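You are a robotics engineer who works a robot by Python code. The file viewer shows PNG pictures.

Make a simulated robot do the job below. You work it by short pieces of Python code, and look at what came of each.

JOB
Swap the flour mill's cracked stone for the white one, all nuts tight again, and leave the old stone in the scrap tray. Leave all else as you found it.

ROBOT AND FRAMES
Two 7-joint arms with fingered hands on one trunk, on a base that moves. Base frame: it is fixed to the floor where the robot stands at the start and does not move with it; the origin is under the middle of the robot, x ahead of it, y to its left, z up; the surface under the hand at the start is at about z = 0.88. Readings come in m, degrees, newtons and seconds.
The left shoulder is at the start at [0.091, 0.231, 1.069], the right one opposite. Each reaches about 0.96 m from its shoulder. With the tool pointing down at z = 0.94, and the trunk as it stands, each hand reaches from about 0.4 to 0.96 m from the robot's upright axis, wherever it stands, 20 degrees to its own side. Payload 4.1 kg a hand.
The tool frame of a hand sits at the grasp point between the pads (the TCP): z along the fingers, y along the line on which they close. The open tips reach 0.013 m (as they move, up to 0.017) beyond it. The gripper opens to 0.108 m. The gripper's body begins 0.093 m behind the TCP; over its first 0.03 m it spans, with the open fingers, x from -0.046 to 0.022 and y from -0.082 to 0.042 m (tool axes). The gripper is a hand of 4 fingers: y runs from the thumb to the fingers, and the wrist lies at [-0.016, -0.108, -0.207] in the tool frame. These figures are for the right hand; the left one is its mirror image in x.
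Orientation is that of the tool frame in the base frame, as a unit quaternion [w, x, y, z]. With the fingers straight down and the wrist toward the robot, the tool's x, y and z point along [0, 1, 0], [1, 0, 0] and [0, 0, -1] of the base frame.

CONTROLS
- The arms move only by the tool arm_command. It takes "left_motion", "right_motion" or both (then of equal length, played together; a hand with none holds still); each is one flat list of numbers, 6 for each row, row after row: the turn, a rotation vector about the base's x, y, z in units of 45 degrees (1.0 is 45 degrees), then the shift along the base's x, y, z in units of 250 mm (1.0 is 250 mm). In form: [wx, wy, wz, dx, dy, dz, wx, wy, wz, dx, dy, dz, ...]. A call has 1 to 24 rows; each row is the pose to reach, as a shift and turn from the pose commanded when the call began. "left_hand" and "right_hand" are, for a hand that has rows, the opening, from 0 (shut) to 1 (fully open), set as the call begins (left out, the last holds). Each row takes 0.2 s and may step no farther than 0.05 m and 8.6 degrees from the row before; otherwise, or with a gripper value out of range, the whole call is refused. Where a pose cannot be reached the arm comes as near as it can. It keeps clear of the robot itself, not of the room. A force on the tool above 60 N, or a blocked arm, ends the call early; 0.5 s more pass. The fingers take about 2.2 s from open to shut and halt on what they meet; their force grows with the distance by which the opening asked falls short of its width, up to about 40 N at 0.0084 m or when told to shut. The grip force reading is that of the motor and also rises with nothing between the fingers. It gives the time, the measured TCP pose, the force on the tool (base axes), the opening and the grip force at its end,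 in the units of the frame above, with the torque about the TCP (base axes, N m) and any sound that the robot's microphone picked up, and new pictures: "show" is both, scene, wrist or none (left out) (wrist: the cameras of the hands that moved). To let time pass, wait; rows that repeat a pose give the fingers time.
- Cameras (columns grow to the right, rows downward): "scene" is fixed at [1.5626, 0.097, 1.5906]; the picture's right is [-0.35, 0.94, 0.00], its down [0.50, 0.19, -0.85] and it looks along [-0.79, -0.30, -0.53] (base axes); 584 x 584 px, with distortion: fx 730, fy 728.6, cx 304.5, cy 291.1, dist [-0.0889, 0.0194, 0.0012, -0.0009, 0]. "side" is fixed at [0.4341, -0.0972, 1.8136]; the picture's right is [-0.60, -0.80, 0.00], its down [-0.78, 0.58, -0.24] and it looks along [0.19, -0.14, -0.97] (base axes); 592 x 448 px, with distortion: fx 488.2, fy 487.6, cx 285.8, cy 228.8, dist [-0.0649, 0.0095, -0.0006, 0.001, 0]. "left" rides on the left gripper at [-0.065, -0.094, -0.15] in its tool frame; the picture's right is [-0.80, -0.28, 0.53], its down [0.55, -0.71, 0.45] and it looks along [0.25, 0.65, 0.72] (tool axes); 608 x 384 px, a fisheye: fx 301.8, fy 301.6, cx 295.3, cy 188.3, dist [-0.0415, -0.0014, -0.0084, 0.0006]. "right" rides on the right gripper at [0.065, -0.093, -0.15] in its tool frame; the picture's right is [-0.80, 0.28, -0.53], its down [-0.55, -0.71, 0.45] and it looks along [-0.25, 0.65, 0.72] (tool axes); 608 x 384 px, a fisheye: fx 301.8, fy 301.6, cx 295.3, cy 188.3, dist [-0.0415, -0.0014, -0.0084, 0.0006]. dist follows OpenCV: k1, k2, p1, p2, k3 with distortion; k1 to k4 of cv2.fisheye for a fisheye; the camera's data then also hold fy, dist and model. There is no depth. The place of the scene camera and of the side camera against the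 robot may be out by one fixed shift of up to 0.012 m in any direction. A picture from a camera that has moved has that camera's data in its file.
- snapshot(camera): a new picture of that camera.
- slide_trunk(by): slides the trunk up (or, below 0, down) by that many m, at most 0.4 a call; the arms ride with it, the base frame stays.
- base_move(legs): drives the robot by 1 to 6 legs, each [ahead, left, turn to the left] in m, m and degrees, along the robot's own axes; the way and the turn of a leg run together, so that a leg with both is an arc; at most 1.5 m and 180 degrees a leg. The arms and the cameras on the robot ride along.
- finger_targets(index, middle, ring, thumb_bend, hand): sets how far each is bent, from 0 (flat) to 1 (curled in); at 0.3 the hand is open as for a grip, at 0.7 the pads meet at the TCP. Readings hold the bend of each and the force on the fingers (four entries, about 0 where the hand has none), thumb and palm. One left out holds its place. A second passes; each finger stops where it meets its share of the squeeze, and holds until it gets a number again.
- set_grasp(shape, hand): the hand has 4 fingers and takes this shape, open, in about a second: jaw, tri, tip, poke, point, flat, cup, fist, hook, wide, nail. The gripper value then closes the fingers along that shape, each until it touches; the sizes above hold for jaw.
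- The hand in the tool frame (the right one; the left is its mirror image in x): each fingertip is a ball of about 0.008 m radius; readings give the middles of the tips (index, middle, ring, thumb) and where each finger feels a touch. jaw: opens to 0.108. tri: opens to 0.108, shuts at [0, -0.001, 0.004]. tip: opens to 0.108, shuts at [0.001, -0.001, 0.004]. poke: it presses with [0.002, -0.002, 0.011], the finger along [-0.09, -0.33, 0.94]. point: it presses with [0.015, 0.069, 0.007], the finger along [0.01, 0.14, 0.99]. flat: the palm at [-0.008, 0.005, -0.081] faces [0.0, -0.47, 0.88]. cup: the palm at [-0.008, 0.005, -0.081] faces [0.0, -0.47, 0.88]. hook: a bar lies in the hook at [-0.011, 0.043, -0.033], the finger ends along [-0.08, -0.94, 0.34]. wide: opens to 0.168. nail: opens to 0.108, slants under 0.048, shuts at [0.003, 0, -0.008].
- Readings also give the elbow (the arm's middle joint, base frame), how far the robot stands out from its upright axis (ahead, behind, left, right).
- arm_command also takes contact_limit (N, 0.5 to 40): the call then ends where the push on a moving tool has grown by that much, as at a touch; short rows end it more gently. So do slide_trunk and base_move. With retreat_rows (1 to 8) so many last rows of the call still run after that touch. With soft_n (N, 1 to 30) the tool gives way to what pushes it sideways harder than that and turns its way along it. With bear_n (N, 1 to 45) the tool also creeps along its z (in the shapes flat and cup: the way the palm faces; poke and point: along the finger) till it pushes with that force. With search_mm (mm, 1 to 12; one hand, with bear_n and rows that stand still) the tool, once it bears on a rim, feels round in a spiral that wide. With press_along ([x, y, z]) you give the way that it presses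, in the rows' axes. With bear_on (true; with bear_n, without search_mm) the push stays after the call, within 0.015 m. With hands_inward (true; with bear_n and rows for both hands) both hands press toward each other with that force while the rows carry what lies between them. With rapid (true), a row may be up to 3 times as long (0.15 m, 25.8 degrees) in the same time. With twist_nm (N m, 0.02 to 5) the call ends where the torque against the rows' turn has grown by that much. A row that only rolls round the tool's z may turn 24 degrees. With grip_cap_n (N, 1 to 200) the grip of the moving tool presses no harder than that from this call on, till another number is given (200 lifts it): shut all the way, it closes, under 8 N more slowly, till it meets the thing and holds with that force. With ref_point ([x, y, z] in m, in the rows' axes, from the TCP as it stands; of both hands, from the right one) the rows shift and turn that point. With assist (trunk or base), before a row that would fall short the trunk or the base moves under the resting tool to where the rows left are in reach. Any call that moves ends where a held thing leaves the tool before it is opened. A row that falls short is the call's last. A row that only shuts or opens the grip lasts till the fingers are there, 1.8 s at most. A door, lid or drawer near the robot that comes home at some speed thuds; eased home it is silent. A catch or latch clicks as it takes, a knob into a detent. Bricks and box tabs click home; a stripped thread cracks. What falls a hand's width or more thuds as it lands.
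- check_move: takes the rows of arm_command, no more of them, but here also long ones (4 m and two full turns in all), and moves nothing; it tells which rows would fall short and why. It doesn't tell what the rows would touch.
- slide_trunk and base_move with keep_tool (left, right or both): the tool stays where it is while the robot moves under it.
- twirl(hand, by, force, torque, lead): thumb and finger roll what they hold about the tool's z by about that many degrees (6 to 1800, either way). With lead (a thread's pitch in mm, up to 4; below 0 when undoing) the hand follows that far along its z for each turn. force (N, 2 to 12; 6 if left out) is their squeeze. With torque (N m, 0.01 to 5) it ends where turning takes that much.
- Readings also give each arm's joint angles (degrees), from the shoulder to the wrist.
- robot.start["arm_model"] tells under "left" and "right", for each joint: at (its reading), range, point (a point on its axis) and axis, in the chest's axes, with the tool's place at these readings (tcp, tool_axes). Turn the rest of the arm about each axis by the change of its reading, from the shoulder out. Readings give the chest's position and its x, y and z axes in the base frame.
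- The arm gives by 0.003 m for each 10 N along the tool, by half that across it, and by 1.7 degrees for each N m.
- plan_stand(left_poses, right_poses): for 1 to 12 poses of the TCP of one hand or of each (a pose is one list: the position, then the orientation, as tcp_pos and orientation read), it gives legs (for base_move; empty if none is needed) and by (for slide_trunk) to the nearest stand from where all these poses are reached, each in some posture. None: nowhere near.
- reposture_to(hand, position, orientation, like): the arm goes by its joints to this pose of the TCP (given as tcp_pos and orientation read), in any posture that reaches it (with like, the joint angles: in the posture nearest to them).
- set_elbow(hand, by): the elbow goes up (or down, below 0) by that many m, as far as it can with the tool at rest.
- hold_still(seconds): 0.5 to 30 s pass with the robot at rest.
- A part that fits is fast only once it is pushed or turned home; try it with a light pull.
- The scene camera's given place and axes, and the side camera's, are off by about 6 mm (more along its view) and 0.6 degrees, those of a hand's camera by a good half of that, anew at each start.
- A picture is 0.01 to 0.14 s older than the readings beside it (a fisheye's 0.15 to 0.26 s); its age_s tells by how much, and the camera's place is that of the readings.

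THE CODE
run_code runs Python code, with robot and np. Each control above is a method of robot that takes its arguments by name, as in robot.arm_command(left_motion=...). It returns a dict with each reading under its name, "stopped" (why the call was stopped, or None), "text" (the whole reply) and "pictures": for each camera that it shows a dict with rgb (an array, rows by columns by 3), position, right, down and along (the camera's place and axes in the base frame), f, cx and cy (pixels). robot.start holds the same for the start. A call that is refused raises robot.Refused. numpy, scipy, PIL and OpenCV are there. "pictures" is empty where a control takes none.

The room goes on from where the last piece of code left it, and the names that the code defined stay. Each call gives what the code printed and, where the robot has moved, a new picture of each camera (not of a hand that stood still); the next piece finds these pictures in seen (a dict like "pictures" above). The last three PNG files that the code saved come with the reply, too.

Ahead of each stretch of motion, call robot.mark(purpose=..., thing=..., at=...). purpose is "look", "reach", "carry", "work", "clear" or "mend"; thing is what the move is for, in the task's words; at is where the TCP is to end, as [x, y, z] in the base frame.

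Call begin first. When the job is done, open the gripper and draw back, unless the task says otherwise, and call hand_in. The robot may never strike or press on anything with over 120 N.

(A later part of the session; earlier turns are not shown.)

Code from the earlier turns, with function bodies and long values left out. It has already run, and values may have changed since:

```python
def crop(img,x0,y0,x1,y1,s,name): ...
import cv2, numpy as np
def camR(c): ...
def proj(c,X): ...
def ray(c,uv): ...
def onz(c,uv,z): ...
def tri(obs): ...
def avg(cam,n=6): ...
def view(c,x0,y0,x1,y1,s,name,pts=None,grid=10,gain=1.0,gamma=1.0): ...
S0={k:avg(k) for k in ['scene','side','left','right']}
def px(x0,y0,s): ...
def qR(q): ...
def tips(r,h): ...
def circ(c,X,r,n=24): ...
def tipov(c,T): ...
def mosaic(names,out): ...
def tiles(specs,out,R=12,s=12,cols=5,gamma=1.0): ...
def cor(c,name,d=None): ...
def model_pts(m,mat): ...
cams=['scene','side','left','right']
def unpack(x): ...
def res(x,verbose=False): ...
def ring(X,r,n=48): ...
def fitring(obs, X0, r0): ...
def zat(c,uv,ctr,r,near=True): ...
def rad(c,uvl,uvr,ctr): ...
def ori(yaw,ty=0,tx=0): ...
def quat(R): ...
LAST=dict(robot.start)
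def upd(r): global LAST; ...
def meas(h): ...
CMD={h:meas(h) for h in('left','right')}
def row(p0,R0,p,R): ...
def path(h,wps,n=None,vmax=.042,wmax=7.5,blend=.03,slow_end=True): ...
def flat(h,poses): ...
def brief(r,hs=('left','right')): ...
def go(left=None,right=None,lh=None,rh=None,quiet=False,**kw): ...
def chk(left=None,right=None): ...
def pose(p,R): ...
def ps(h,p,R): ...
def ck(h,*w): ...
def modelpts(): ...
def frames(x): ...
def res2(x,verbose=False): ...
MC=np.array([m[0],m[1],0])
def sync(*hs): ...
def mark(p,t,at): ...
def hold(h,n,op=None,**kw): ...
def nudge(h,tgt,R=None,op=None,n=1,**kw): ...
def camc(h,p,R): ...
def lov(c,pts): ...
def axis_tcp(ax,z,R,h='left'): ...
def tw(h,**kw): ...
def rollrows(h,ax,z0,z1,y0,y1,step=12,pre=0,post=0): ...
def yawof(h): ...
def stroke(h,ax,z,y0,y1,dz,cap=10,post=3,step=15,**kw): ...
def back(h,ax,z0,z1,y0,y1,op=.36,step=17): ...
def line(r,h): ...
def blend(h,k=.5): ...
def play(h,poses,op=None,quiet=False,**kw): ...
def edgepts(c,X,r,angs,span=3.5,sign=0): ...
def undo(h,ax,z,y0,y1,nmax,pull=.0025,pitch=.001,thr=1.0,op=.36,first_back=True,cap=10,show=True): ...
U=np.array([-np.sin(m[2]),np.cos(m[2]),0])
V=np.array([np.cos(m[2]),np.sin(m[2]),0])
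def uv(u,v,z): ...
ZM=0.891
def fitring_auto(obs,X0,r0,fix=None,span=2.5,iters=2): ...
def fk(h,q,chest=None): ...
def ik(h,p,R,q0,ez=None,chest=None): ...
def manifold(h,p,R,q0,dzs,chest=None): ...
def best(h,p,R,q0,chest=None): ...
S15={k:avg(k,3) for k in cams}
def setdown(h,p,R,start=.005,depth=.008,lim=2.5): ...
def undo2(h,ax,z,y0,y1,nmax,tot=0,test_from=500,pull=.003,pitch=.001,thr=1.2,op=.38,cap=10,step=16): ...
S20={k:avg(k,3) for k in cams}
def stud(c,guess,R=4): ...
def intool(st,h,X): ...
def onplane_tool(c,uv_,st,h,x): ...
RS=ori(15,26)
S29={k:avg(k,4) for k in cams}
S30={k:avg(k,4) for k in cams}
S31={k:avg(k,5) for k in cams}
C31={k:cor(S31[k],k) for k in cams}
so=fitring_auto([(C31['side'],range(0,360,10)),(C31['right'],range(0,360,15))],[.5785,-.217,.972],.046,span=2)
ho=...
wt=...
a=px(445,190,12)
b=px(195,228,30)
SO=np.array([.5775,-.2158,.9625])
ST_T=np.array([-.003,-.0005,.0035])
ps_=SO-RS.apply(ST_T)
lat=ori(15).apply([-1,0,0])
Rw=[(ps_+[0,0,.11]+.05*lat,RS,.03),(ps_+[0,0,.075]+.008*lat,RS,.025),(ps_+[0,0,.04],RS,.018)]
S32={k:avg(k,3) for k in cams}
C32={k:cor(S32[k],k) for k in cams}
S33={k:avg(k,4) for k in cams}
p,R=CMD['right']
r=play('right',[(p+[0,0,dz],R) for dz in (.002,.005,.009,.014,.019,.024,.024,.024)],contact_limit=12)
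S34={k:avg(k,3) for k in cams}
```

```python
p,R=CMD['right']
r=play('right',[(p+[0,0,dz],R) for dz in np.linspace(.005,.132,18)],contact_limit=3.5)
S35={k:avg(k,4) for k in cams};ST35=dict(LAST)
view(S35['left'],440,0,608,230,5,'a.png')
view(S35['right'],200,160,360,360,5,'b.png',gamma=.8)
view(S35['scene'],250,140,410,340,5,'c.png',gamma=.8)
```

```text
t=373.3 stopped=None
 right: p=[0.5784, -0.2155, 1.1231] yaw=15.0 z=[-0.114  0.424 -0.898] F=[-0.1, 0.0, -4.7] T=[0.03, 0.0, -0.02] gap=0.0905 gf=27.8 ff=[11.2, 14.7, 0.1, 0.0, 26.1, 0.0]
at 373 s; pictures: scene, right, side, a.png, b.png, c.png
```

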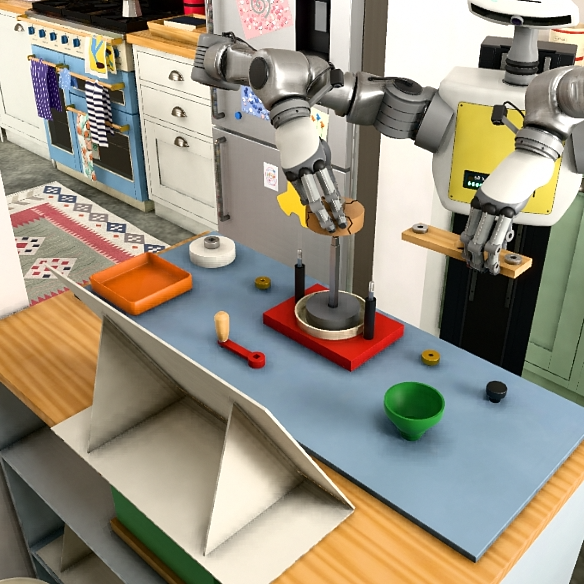

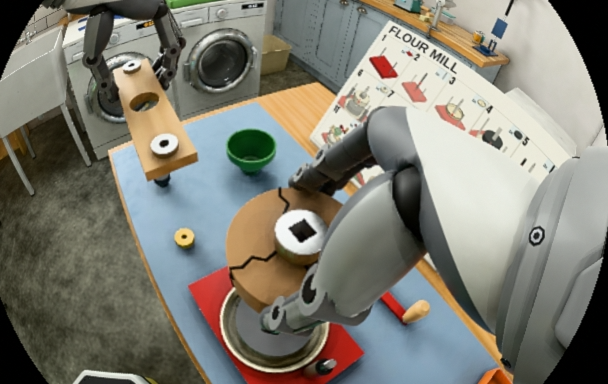

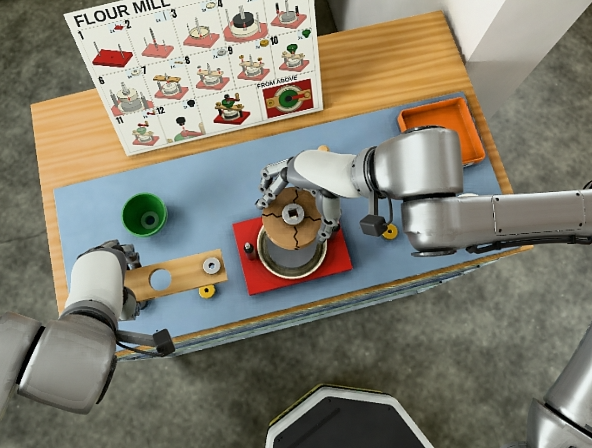

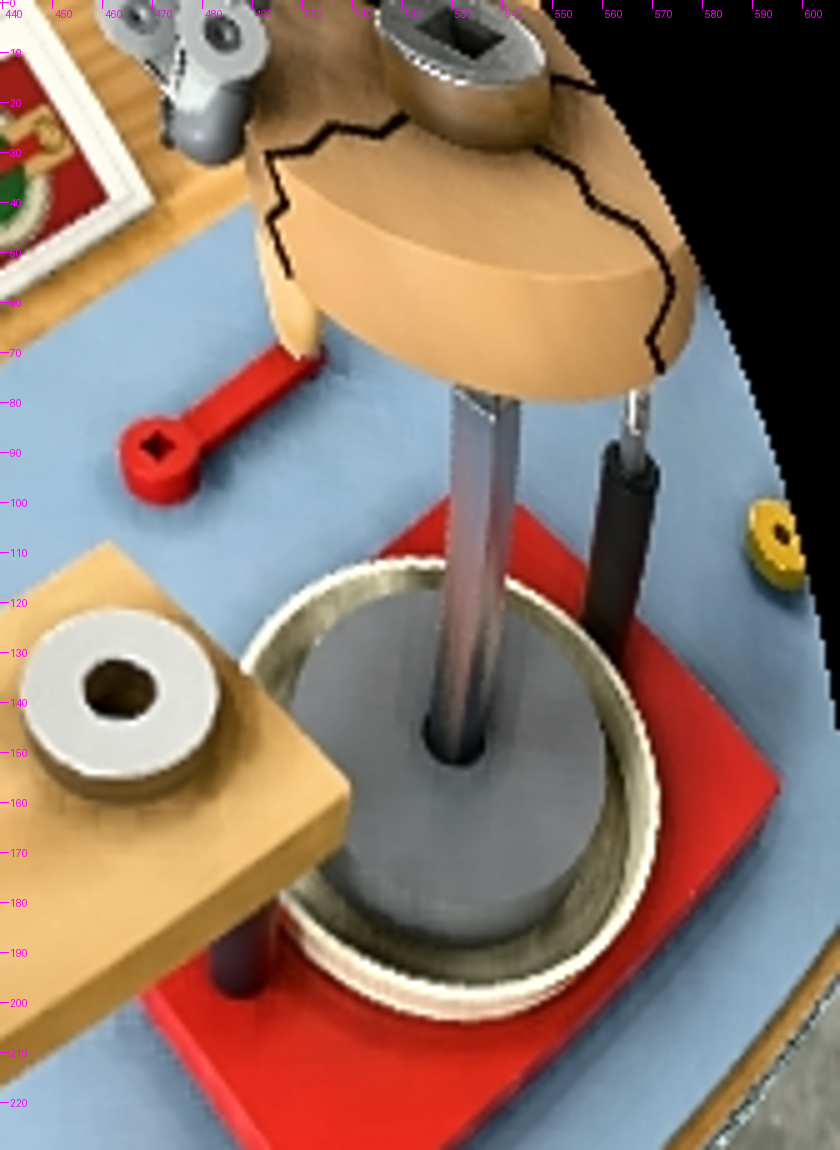

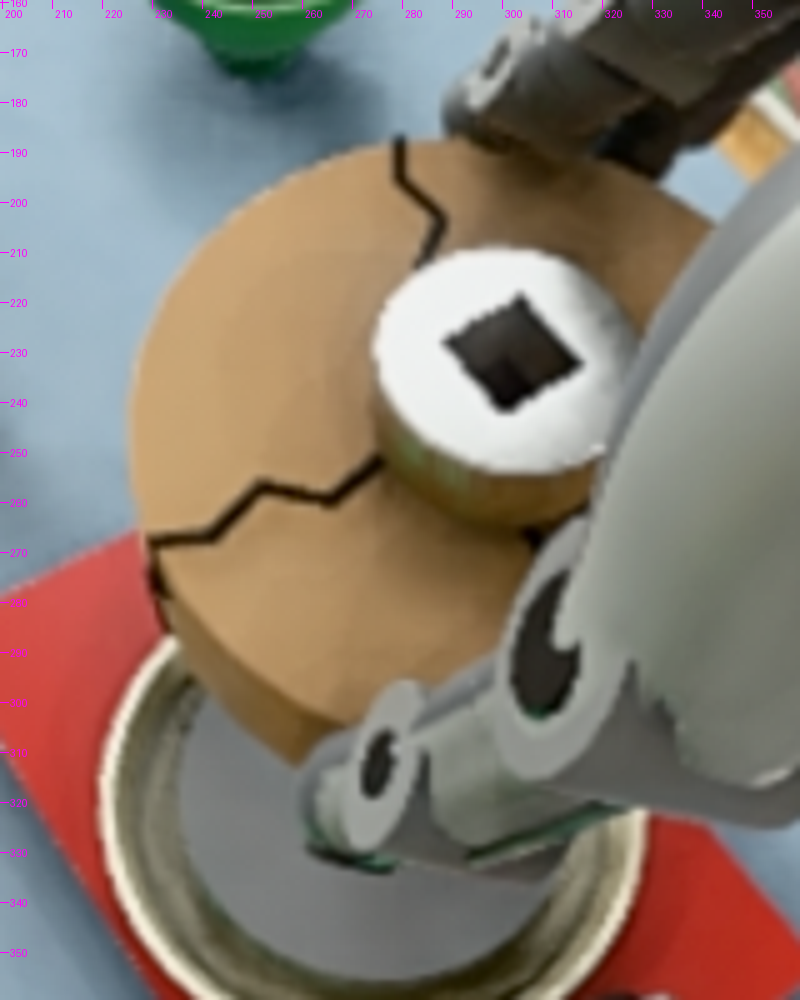

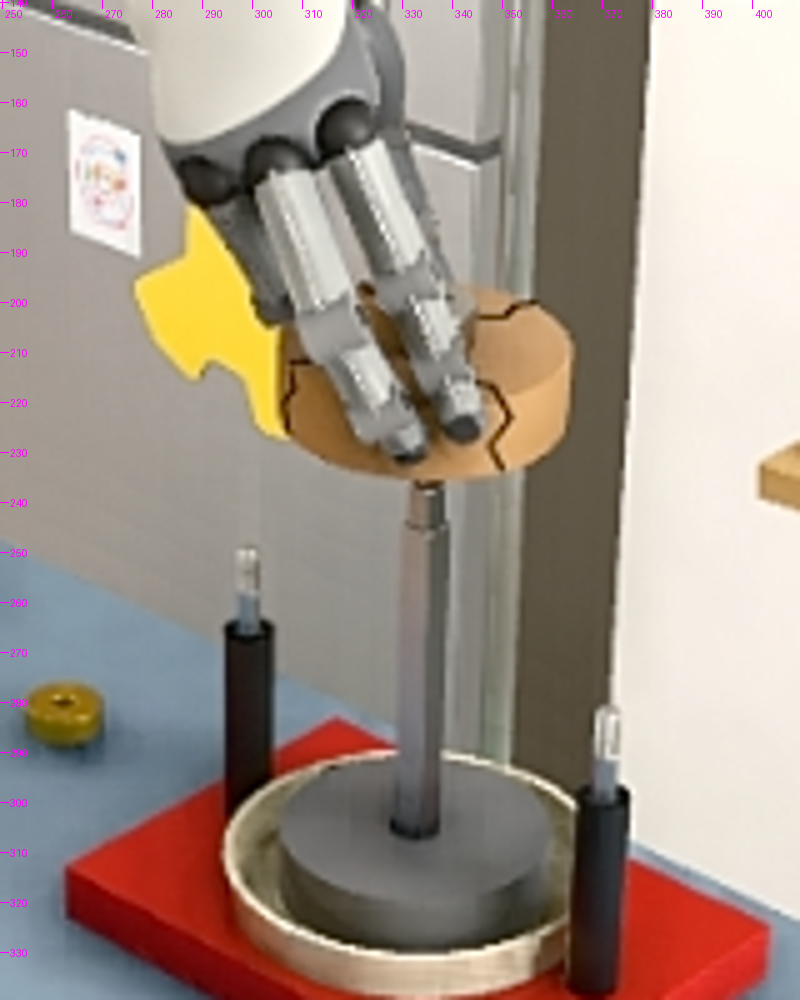

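```python
view(S20['side'],390,90,495,185,10,'a.png',gamma=.9)
view(S15['left'],405,0,530,95,9,'b.png',gamma=.9)
view(S31['right'],355,270,500,384,8,'c.png',gamma=.9)
```

```text
at 373 s; pictures: a.png, b.png, c.png
```

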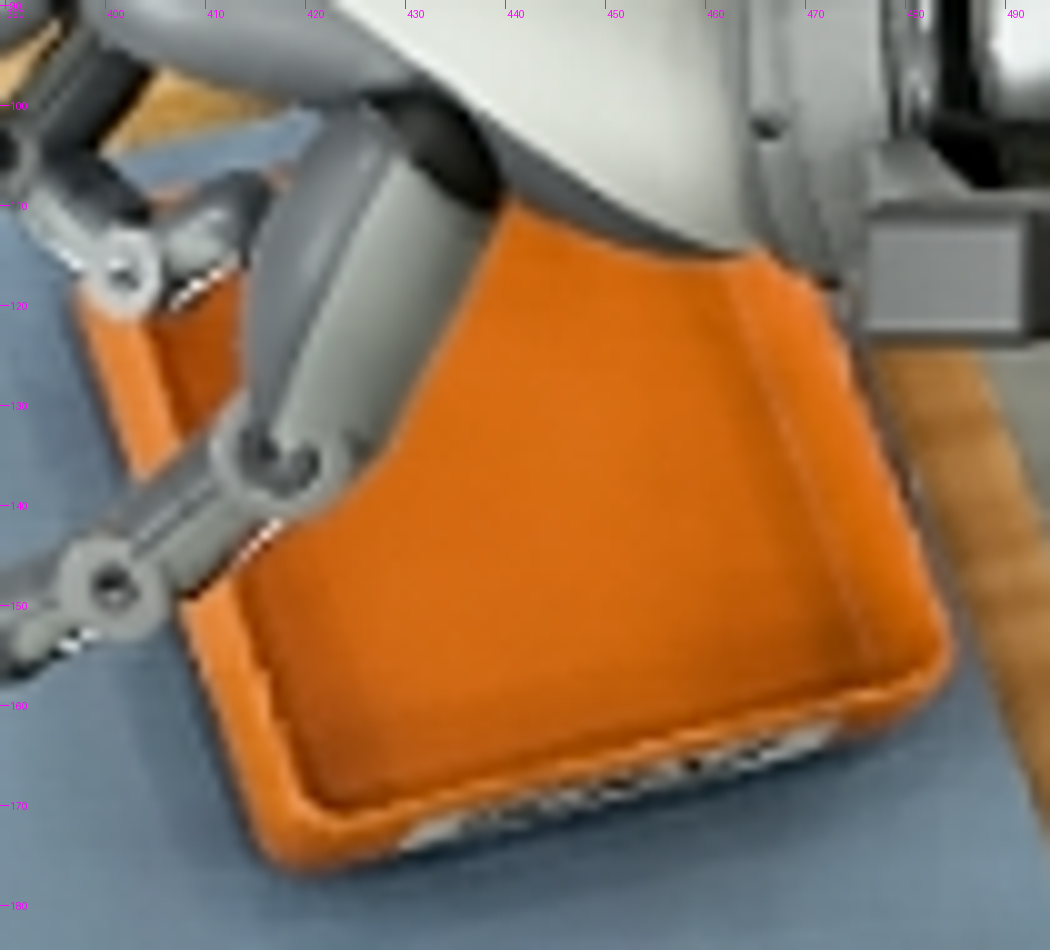

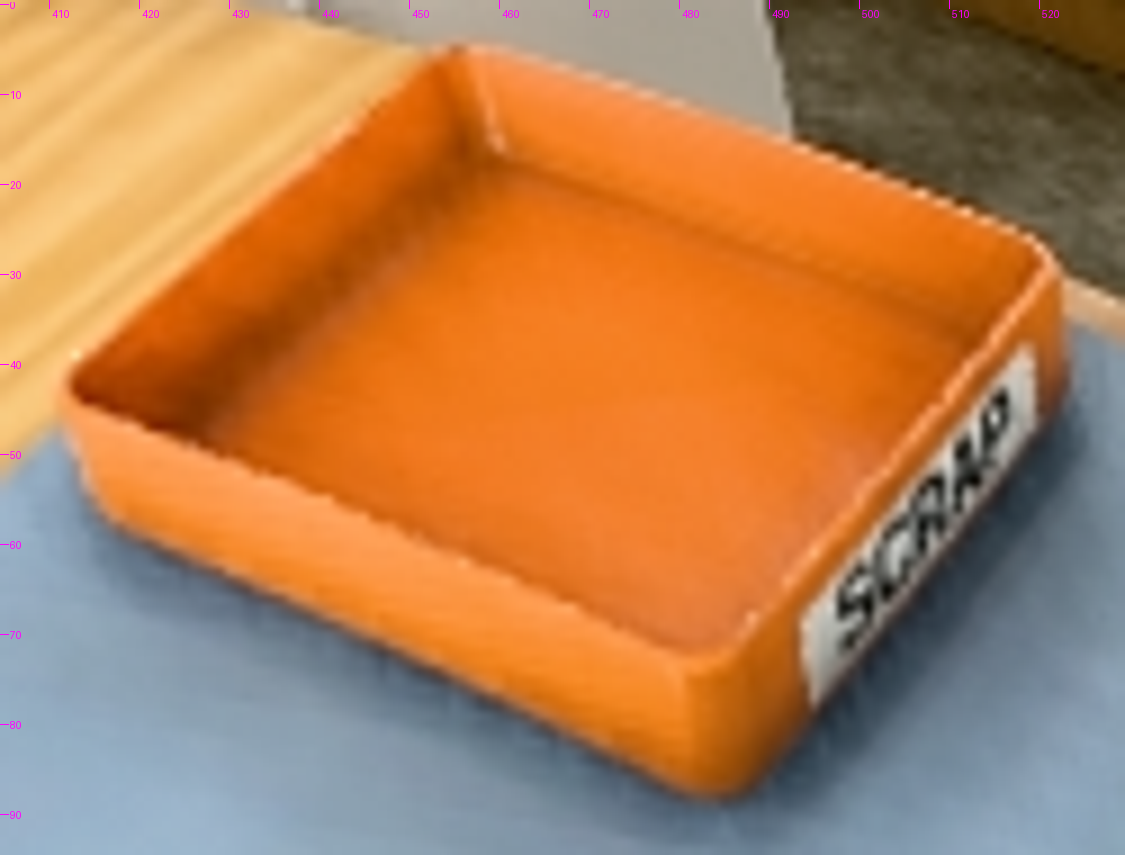

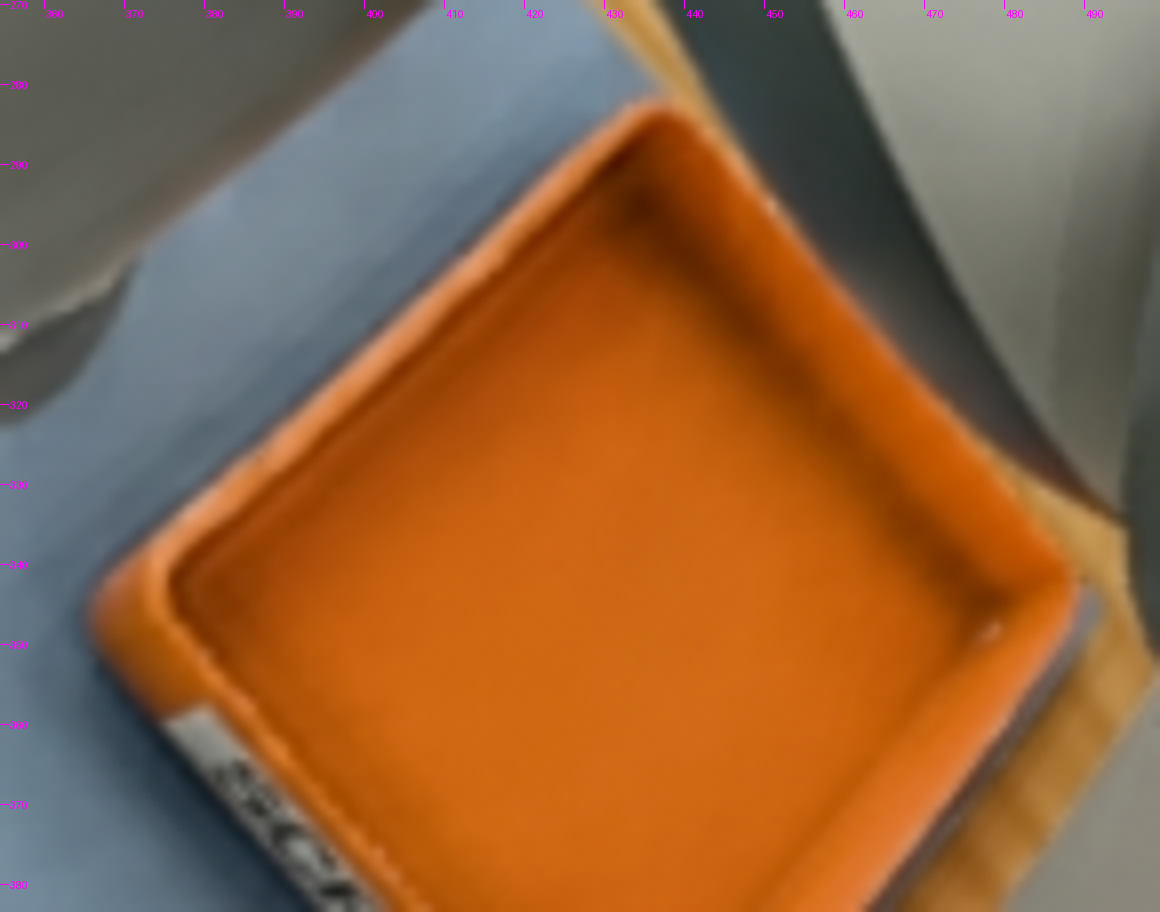

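```python
view(S33['side'],390,90,495,185,10,'a.png',gamma=.9)
```

```text
at 373 s; pictures: a.png
```

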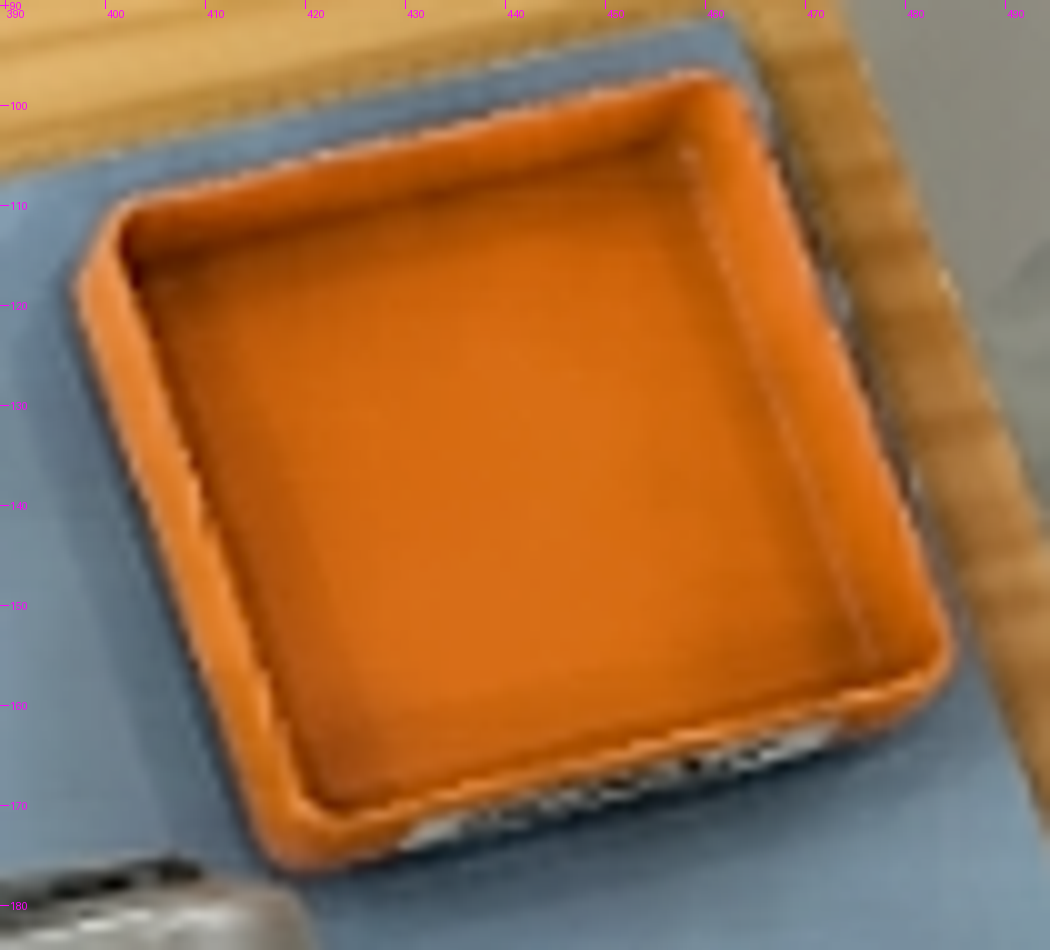

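```python
a=px(390,90,10);b=px(405,0,9);c_=px(355,270,8);s2=px(80,220,7)
cs_,cl_,cr_,cc_=cor(S33['side'],'side'),cor(S15['left'],'left'),cor(S31['right'],'right'),cor(S0['scene'],'scene')
TC=[]
for obs in ([(cs_,a(120,212)),(cl_,b(68,388)),(cr_,c_(660,103)),(cc_,s2(380,578))],[(cs_,a(730,80)),(cl_,b(460,46)),(cr_,c_(1078,580)),(cc_,s2(70,403))],[(cs_,a(945,670)),(cl_,b(1050,255)),(cc_,s2(480,228))],[(cs_,a(320,818)),(cl_,b(705,665)),(cr_,c_(158,580)),(cc_,s2(782,385))]):
    X,e=tri(obs);TC.append(X);print(X,round((X-MC)@U,4),round((X-MC)@V,4),np.abs(e).max())
TCc=np.mean(TC,0);print(TCc,np.linalg.norm(TC[0]-TC[2]))
RT=ori(22,26);ydir=ori(22).apply([0,1,0]);xdir=ori(22).apply([1,0,0])
stone_drop=.9668-.946
PT=np.array([TCc[0],TCc[1],0])-.005*ydir+.006*xdir-RT.apply(ST_T)*[1,1,0]+[0,0,ZM+.003+stone_drop];print(PT)
p,R=CMD['right']
Rw=[(p-.06*U+.01*V+[0,0,.003],R,.03),(PT+[0,0,.15]+.03*U,RT),(PT+[0,0,.085],RT,.035),(PT+[0,0,.045],RT,.02)]
print(ck('right',*[w[:2] for w in Rw],(PT,RT)))
print(best('right',PT,RT,np.array(LAST['right_joint angles'])))
```

```text
[ 0.6619 -0.5568  0.9244] -0.2824 0.2083 1.6
[ 0.6127 -0.6801  0.9223] -0.4151 0.211 1.9
[ 0.4899 -0.628   0.9221] -0.4149 0.0775 0.8
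[ 0.5415 -0.5056  0.924 ] -0.2821 0.0775 1.1
[ 0.5765 -0.5926  0.9232] 0.18616904009505728
[ 0.5696 -0.5877  0.9148]
every row is in reach
(array([ 38.9284,  88.6645, -39.8469,  71.7882, 133.5754, -67.4259, -29.0531]), np.float64(0.0), 30, array([ 0.1921, -0.6062,  1.1457]))
at 373 s; pictures: scene, side
```

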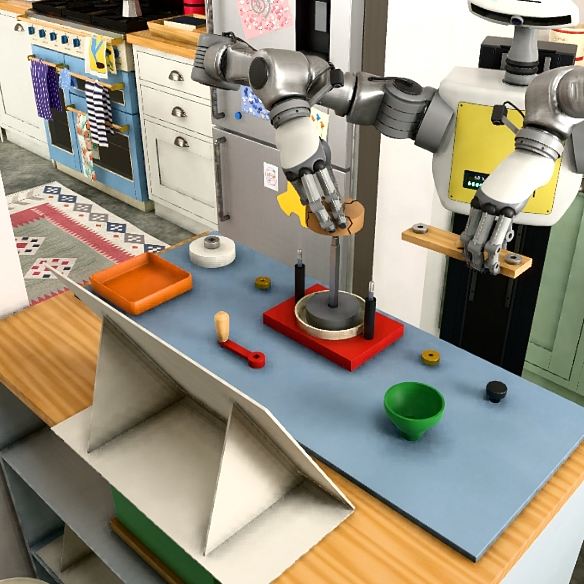

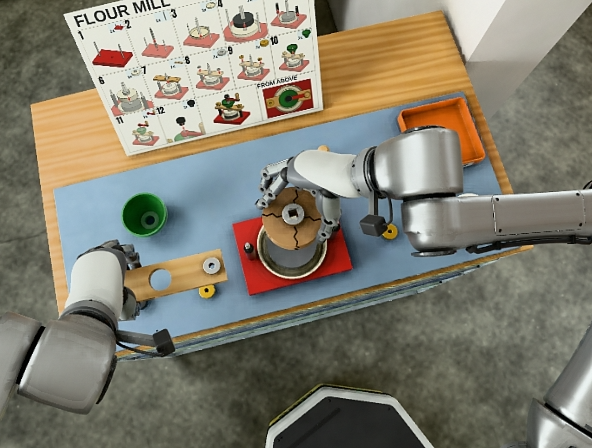

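```python
view(S33['side'],430,0,592,200,5,'a.png',gamma=.9)
for q in [(465,120),(478,130),(487,120),(592,22),(592,5)]:print(q,onz(cs_,q,0),onz(cs_,q,.89))
print(onz(cc_,(28,300),.89),onz(cc_,(28,300),0))
```

```text
(465, 120) [ 0.7139 -1.2147  0.    ] [ 0.5766 -0.6693  0.89  ]
(478, 130) [ 0.6489 -1.2272  0.    ] [ 0.5434 -0.6757  0.89  ]
(487, 120) [ 0.6591 -1.2878  0.    ] [ 0.5486 -0.7066  0.89  ]
(592, 22) [ 0.7221 -1.9985  0.    ] [ 0.5807 -1.0694  0.89  ]
(592, 5) [ 0.7836 -2.0655  0.    ] [ 0.6121 -1.1036  0.89  ]
[ 0.6818 -0.7761  0.89  ] [-0.4204 -1.8661  0.    ]
at 373 s; pictures: a.png
```

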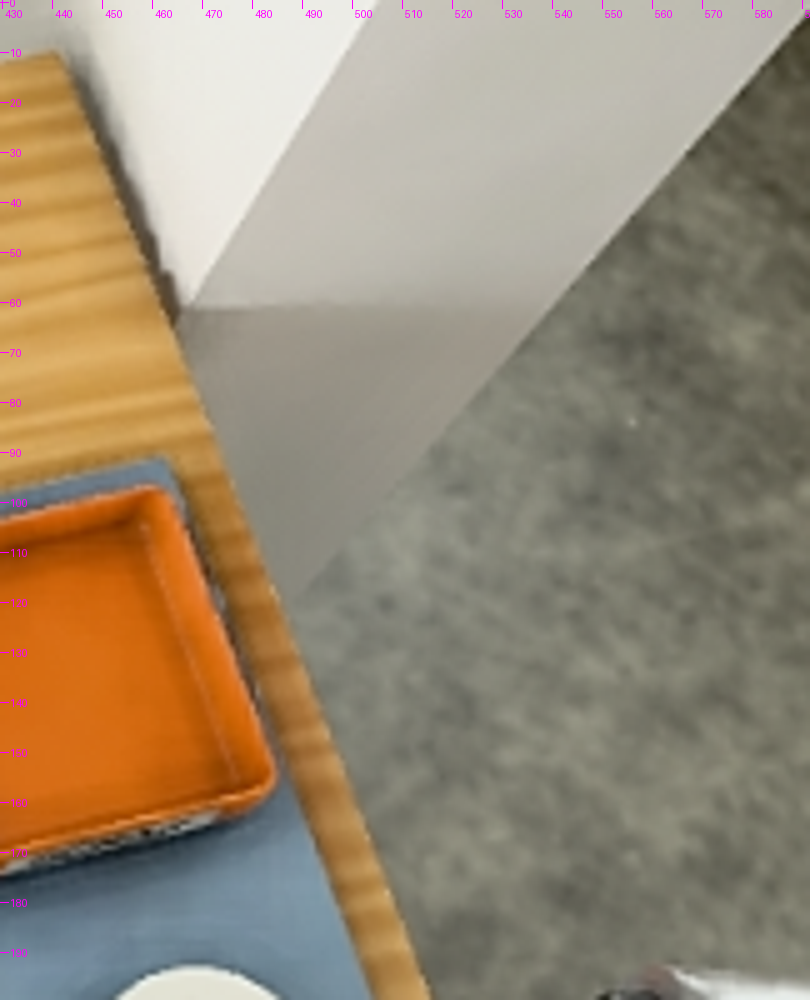

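```python
mark('carry','cracked stone',PT)
r=go(right=Rw);blend('right',.3);print(r['right_joint angles'])
assert not r['stopped'] and 'out of reach' not in r['text']
r=play('right',[(PT+[0,0,dz],RT) for dz in (.038,.03,.022,.015,.009,.005,.002,0,-.002,-.004,-.006,-.008)],contact_limit=4)
S36={k:avg(k,3) for k in cams};ST36=dict(LAST)
print(r.get('right_touch'))
view(S36['scene'],70,200,240,330,6,'a.png',gamma=.8)
view(S36['right'],150,130,400,384,4,'b.png',gamma=.8)
```

```text
t=377.6 stopped=None
 right: p=[0.5703, -0.589, 0.9606] yaw=21.8 z=[-0.164  0.401 -0.901] F=[-0.8, 0.0, -4.6] T=[0.0, 0.0, -0.01] gap=0.0905 gf=28.2 ff=[10.9, 14.8, 0.0, 0.0, 25.4, 0.0]
[57.1, 94.5, -60.9, 72.8, 141.6, -66.7, -30.1]
t=380.1 stopped=stopped in row 8 (right hand): the force on the tool changed by as much as was asked; the commanded pose now lies on the row's line, as far along as the tool got
 right: p=[0.5691, -0.5893, 0.9223] yaw=21.9 z=[-0.159  0.408 -0.899] F=[0.1, -0.3, -3.2] T=[0.05, -0.03, -0.06] gap=0.0895 gf=27.6 ff=[11.0, 14.9, 0.0, 0.0, 24.9, 0.1]
[[0.0076, 0.0451, 0.0033], [-0.0085, 0.0457, 0.0048], None, [-0.0065, -0.0442, 0.0027]]
at 380 s; pictures: scene, right, side, a.png, b.png
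```

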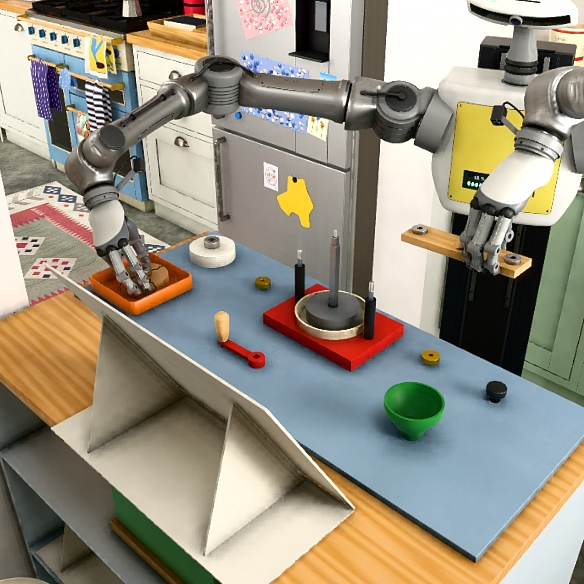

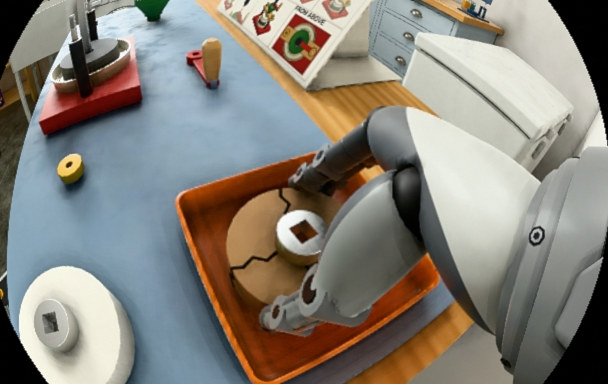

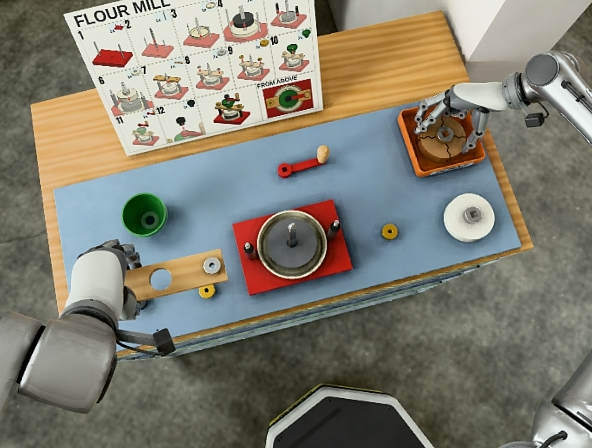

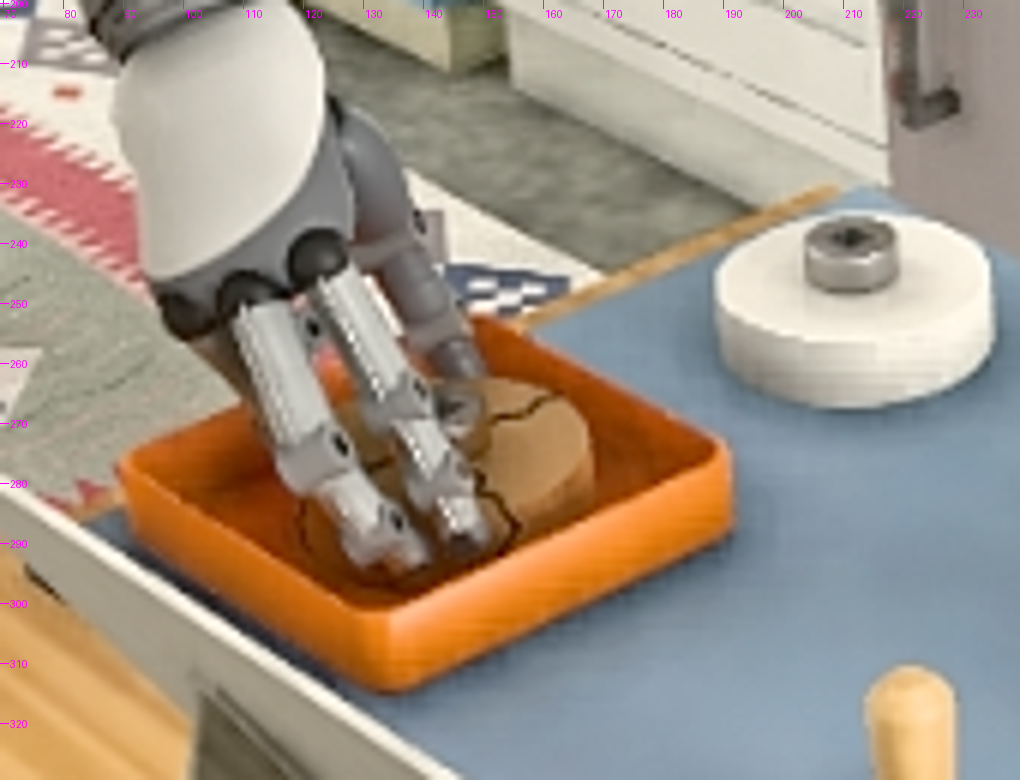

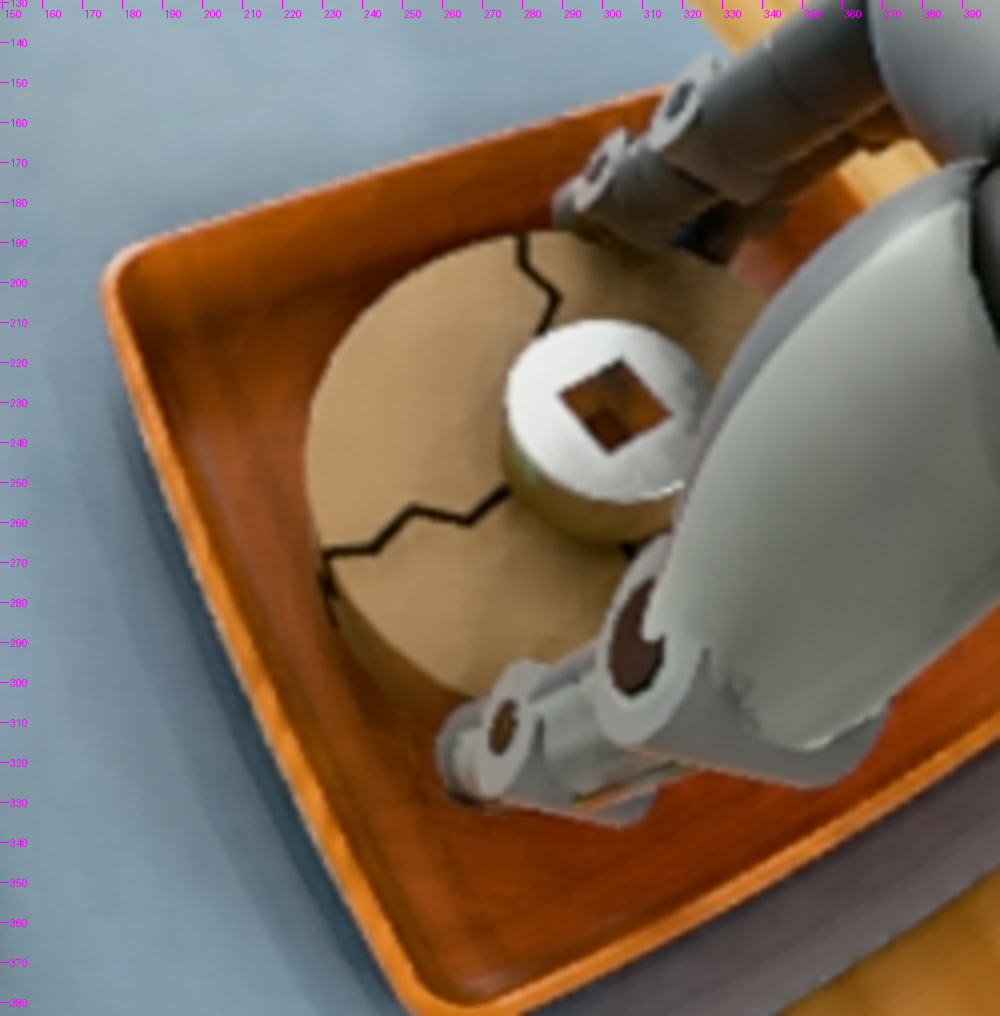

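```python
p,R=CMD['right']
r=play('right',[(p+[0,0,dz],R) for dz in (-.001,-.002,-.002,-.002,-.002)])
print(r.get('right_touch'),r['right_fingertips'])
c=avg('scene',3);view(c,70,200,240,330,6,'a.png',gamma=.8)
```

```text
t=381.6 stopped=None
 right: p=[0.5687, -0.589, 0.9218] yaw=21.7 z=[-0.153  0.407 -0.9  ] F=[0.0, -0.8, 0.3] T=[0.13, -0.16, -0.01] gap=0.0874 gf=27.7 ff=[12.0, 15.1, 0.0, 0.1, 25.7, 0.0]
   mean [0.0, 0.09, -1.0] [0.24, -0.29, -0.55]
[[0.007, 0.0451, 0.0026], [-0.0086, 0.0458, 0.0043], None, [-0.0062, -0.0438, 0.0035]] [[0.0097, 0.051, 0.0078], [-0.0085, 0.0508, 0.0045], [-0.0273, -0.0051, -0.0713], [-0.0048, -0.0475, 0.0023]]
at 382 s; pictures: scene, side, a.png
```

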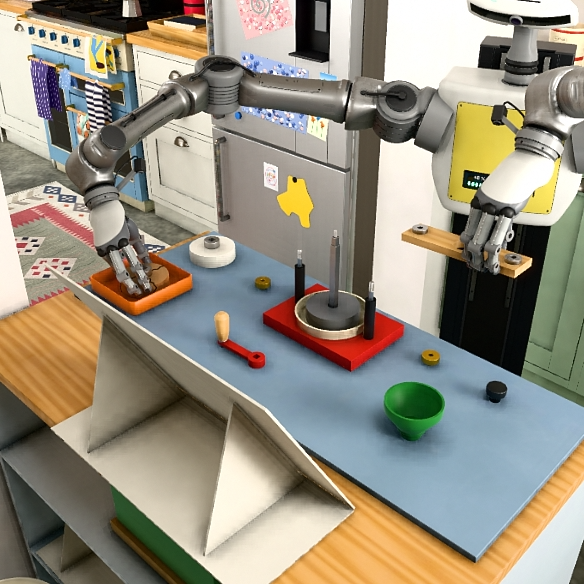

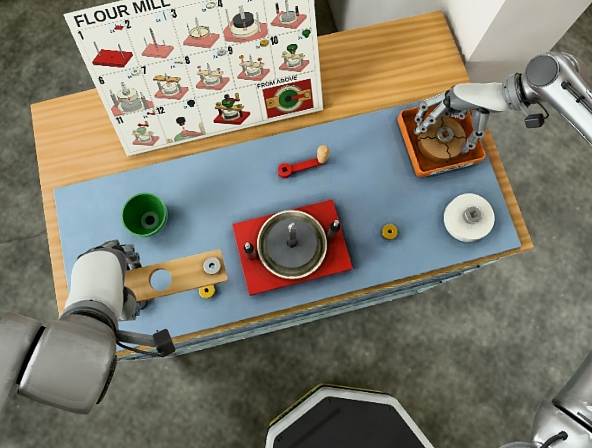

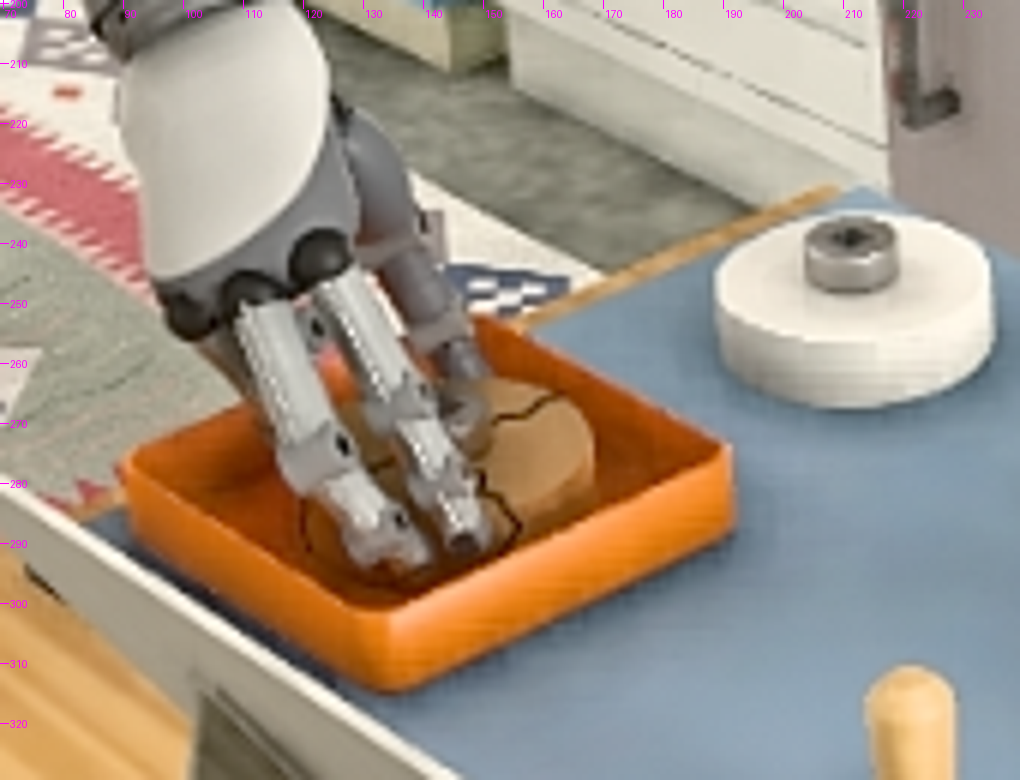

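```python
S37={k:avg(k,4) for k in cams};ST37=dict(LAST)
view(S36['side'],390,85,495,185,7,'/tmp/p1.png',gamma=.8);view(S37['side'],390,85,495,185,7,'/tmp/p2.png',gamma=.8);mosaic(['/tmp/p1.png','/tmp/p2.png'],'a.png')
view(S37['right'],150,130,450,384,4,'b.png',gamma=.7)
```

```text
at 382 s; pictures: p2.png, a.png, b.png
```

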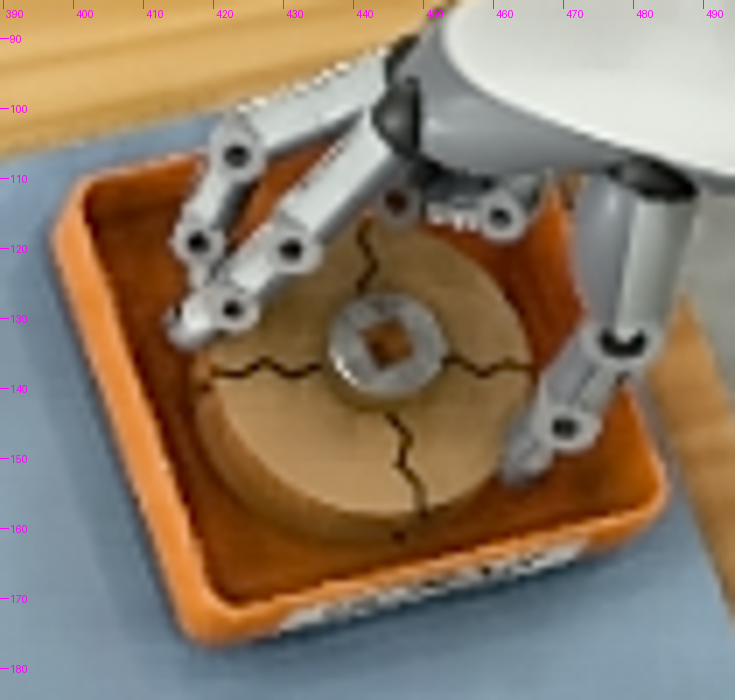

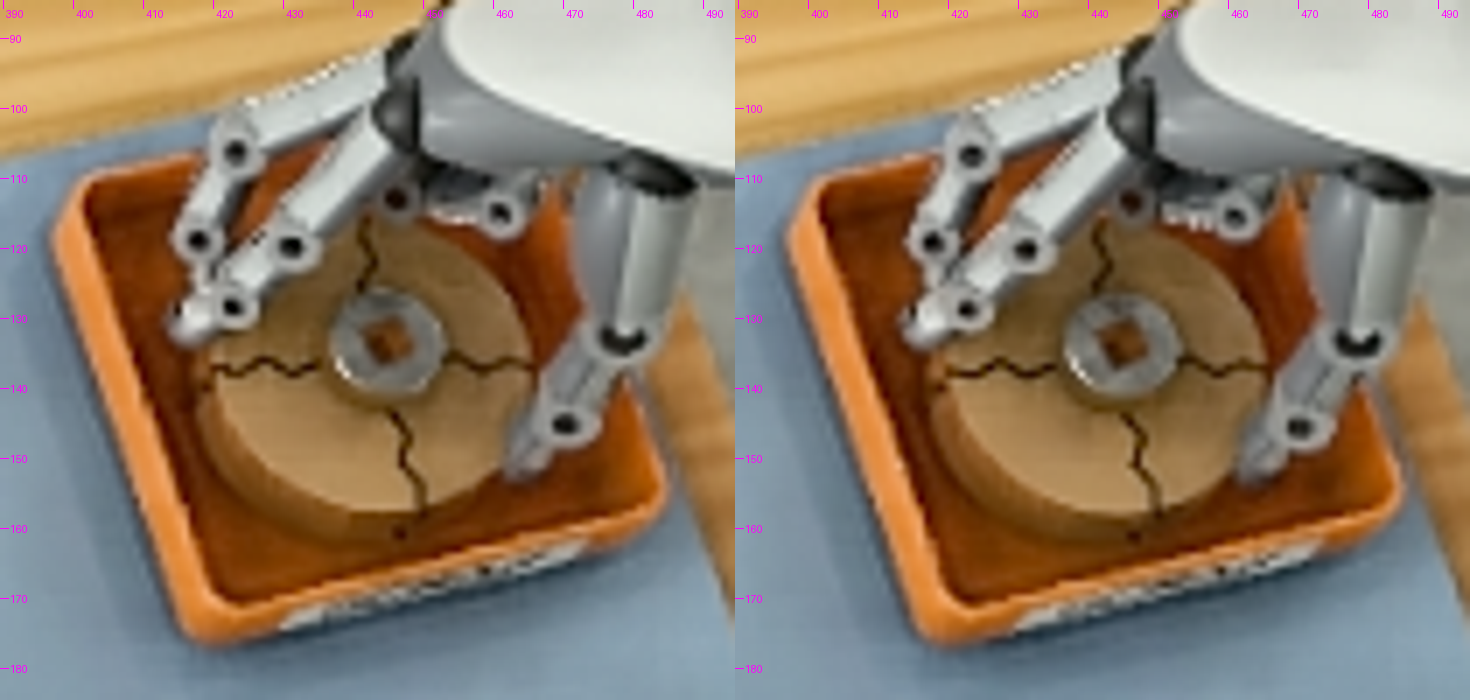

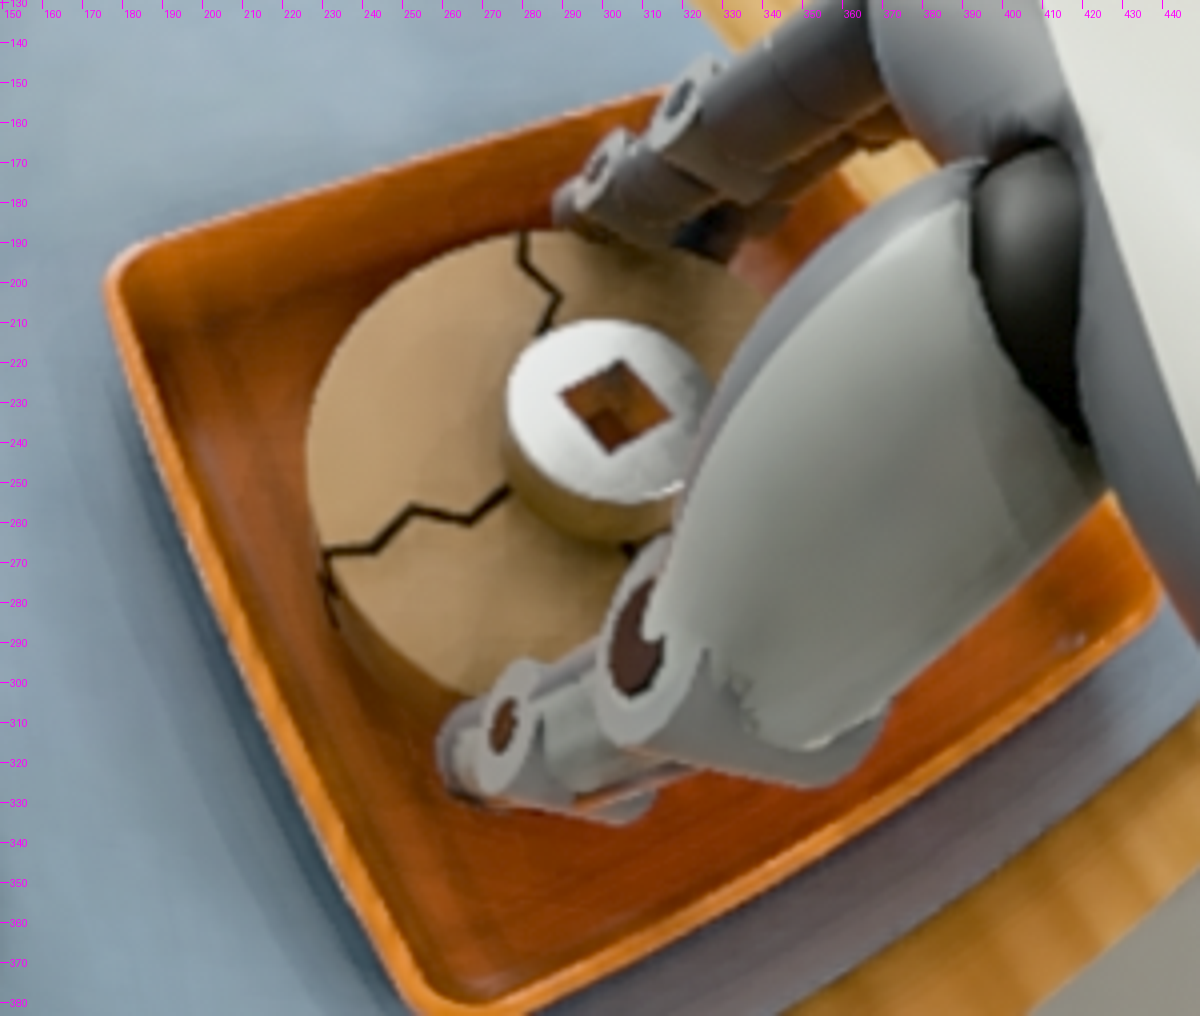

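```python
mark('clear','cracked stone',PT+[0,0,.07])
r=hold('right',1,.93)
p,R=CMD['right']
RW=ori(17,26);SW=np.array([.4170,-.5245,.9088]);pw=SW-RW.apply(ST_T)
Rw=[(p+[0,0,.045],R,.018),(p+[0,0,.065]-.02*V,R,.025),(pw+[0,0,.07]+.015*V,RW,.035),(pw+[0,0,.038],RW,.018)]
print(ck('right',*[w[:2] for w in Rw],(pw,RW)))
mark('reach','white stone',pw)
r=go(right=Rw,rh=1.0);blend('right',.3);print(pw,r['right_joint angles'])
S38={k:avg(k,4) for k in cams};ST38=dict(LAST);C38={k:cor(S38[k],k) for k in cams}
view(S38['right'],200,180,380,360,6,'a.png',proj(C38['right'],np.vstack([ring([SW[0],SW[1],.9183],.046),ring([SW[0],SW[1],.9333],.0153,24)])),gamma=1.2)
view(S38['scene'],70,150,260,330,5,'b.png',gamma=.8)
```

```text
t=384.0 stopped=None
 right: p=[0.5678, -0.5883, 0.9223] yaw=21.7 z=[-0.153  0.41  -0.899] F=[-0.6, 0.0, -0.1] T=[0.01, 0.0, -0.02] gap=0.102 gf=0.0 ff=[0.1, 0.0, 0.0, 0.1, 0.0, 0.1]
every row is in reach
t=386.8 stopped=None
 right: p=[0.4161, -0.5197, 0.9505] yaw=17.0 z=[-0.129  0.413 -0.902] F=[0.2, 0.5, -0.4] T=[-0.02, 0.01, 0.02] gap=0.1054 gf=0.0 ff=[0.0, 0.1, 0.0, 0.1, 0.1, 0.0]
[ 0.4171 -0.5232  0.9133] [46.1, 121.1, -66.3, 111.0, 157.2, -42.9, -34.8]
at 387 s; pictures: scene, right, side, a.png, b.png
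```

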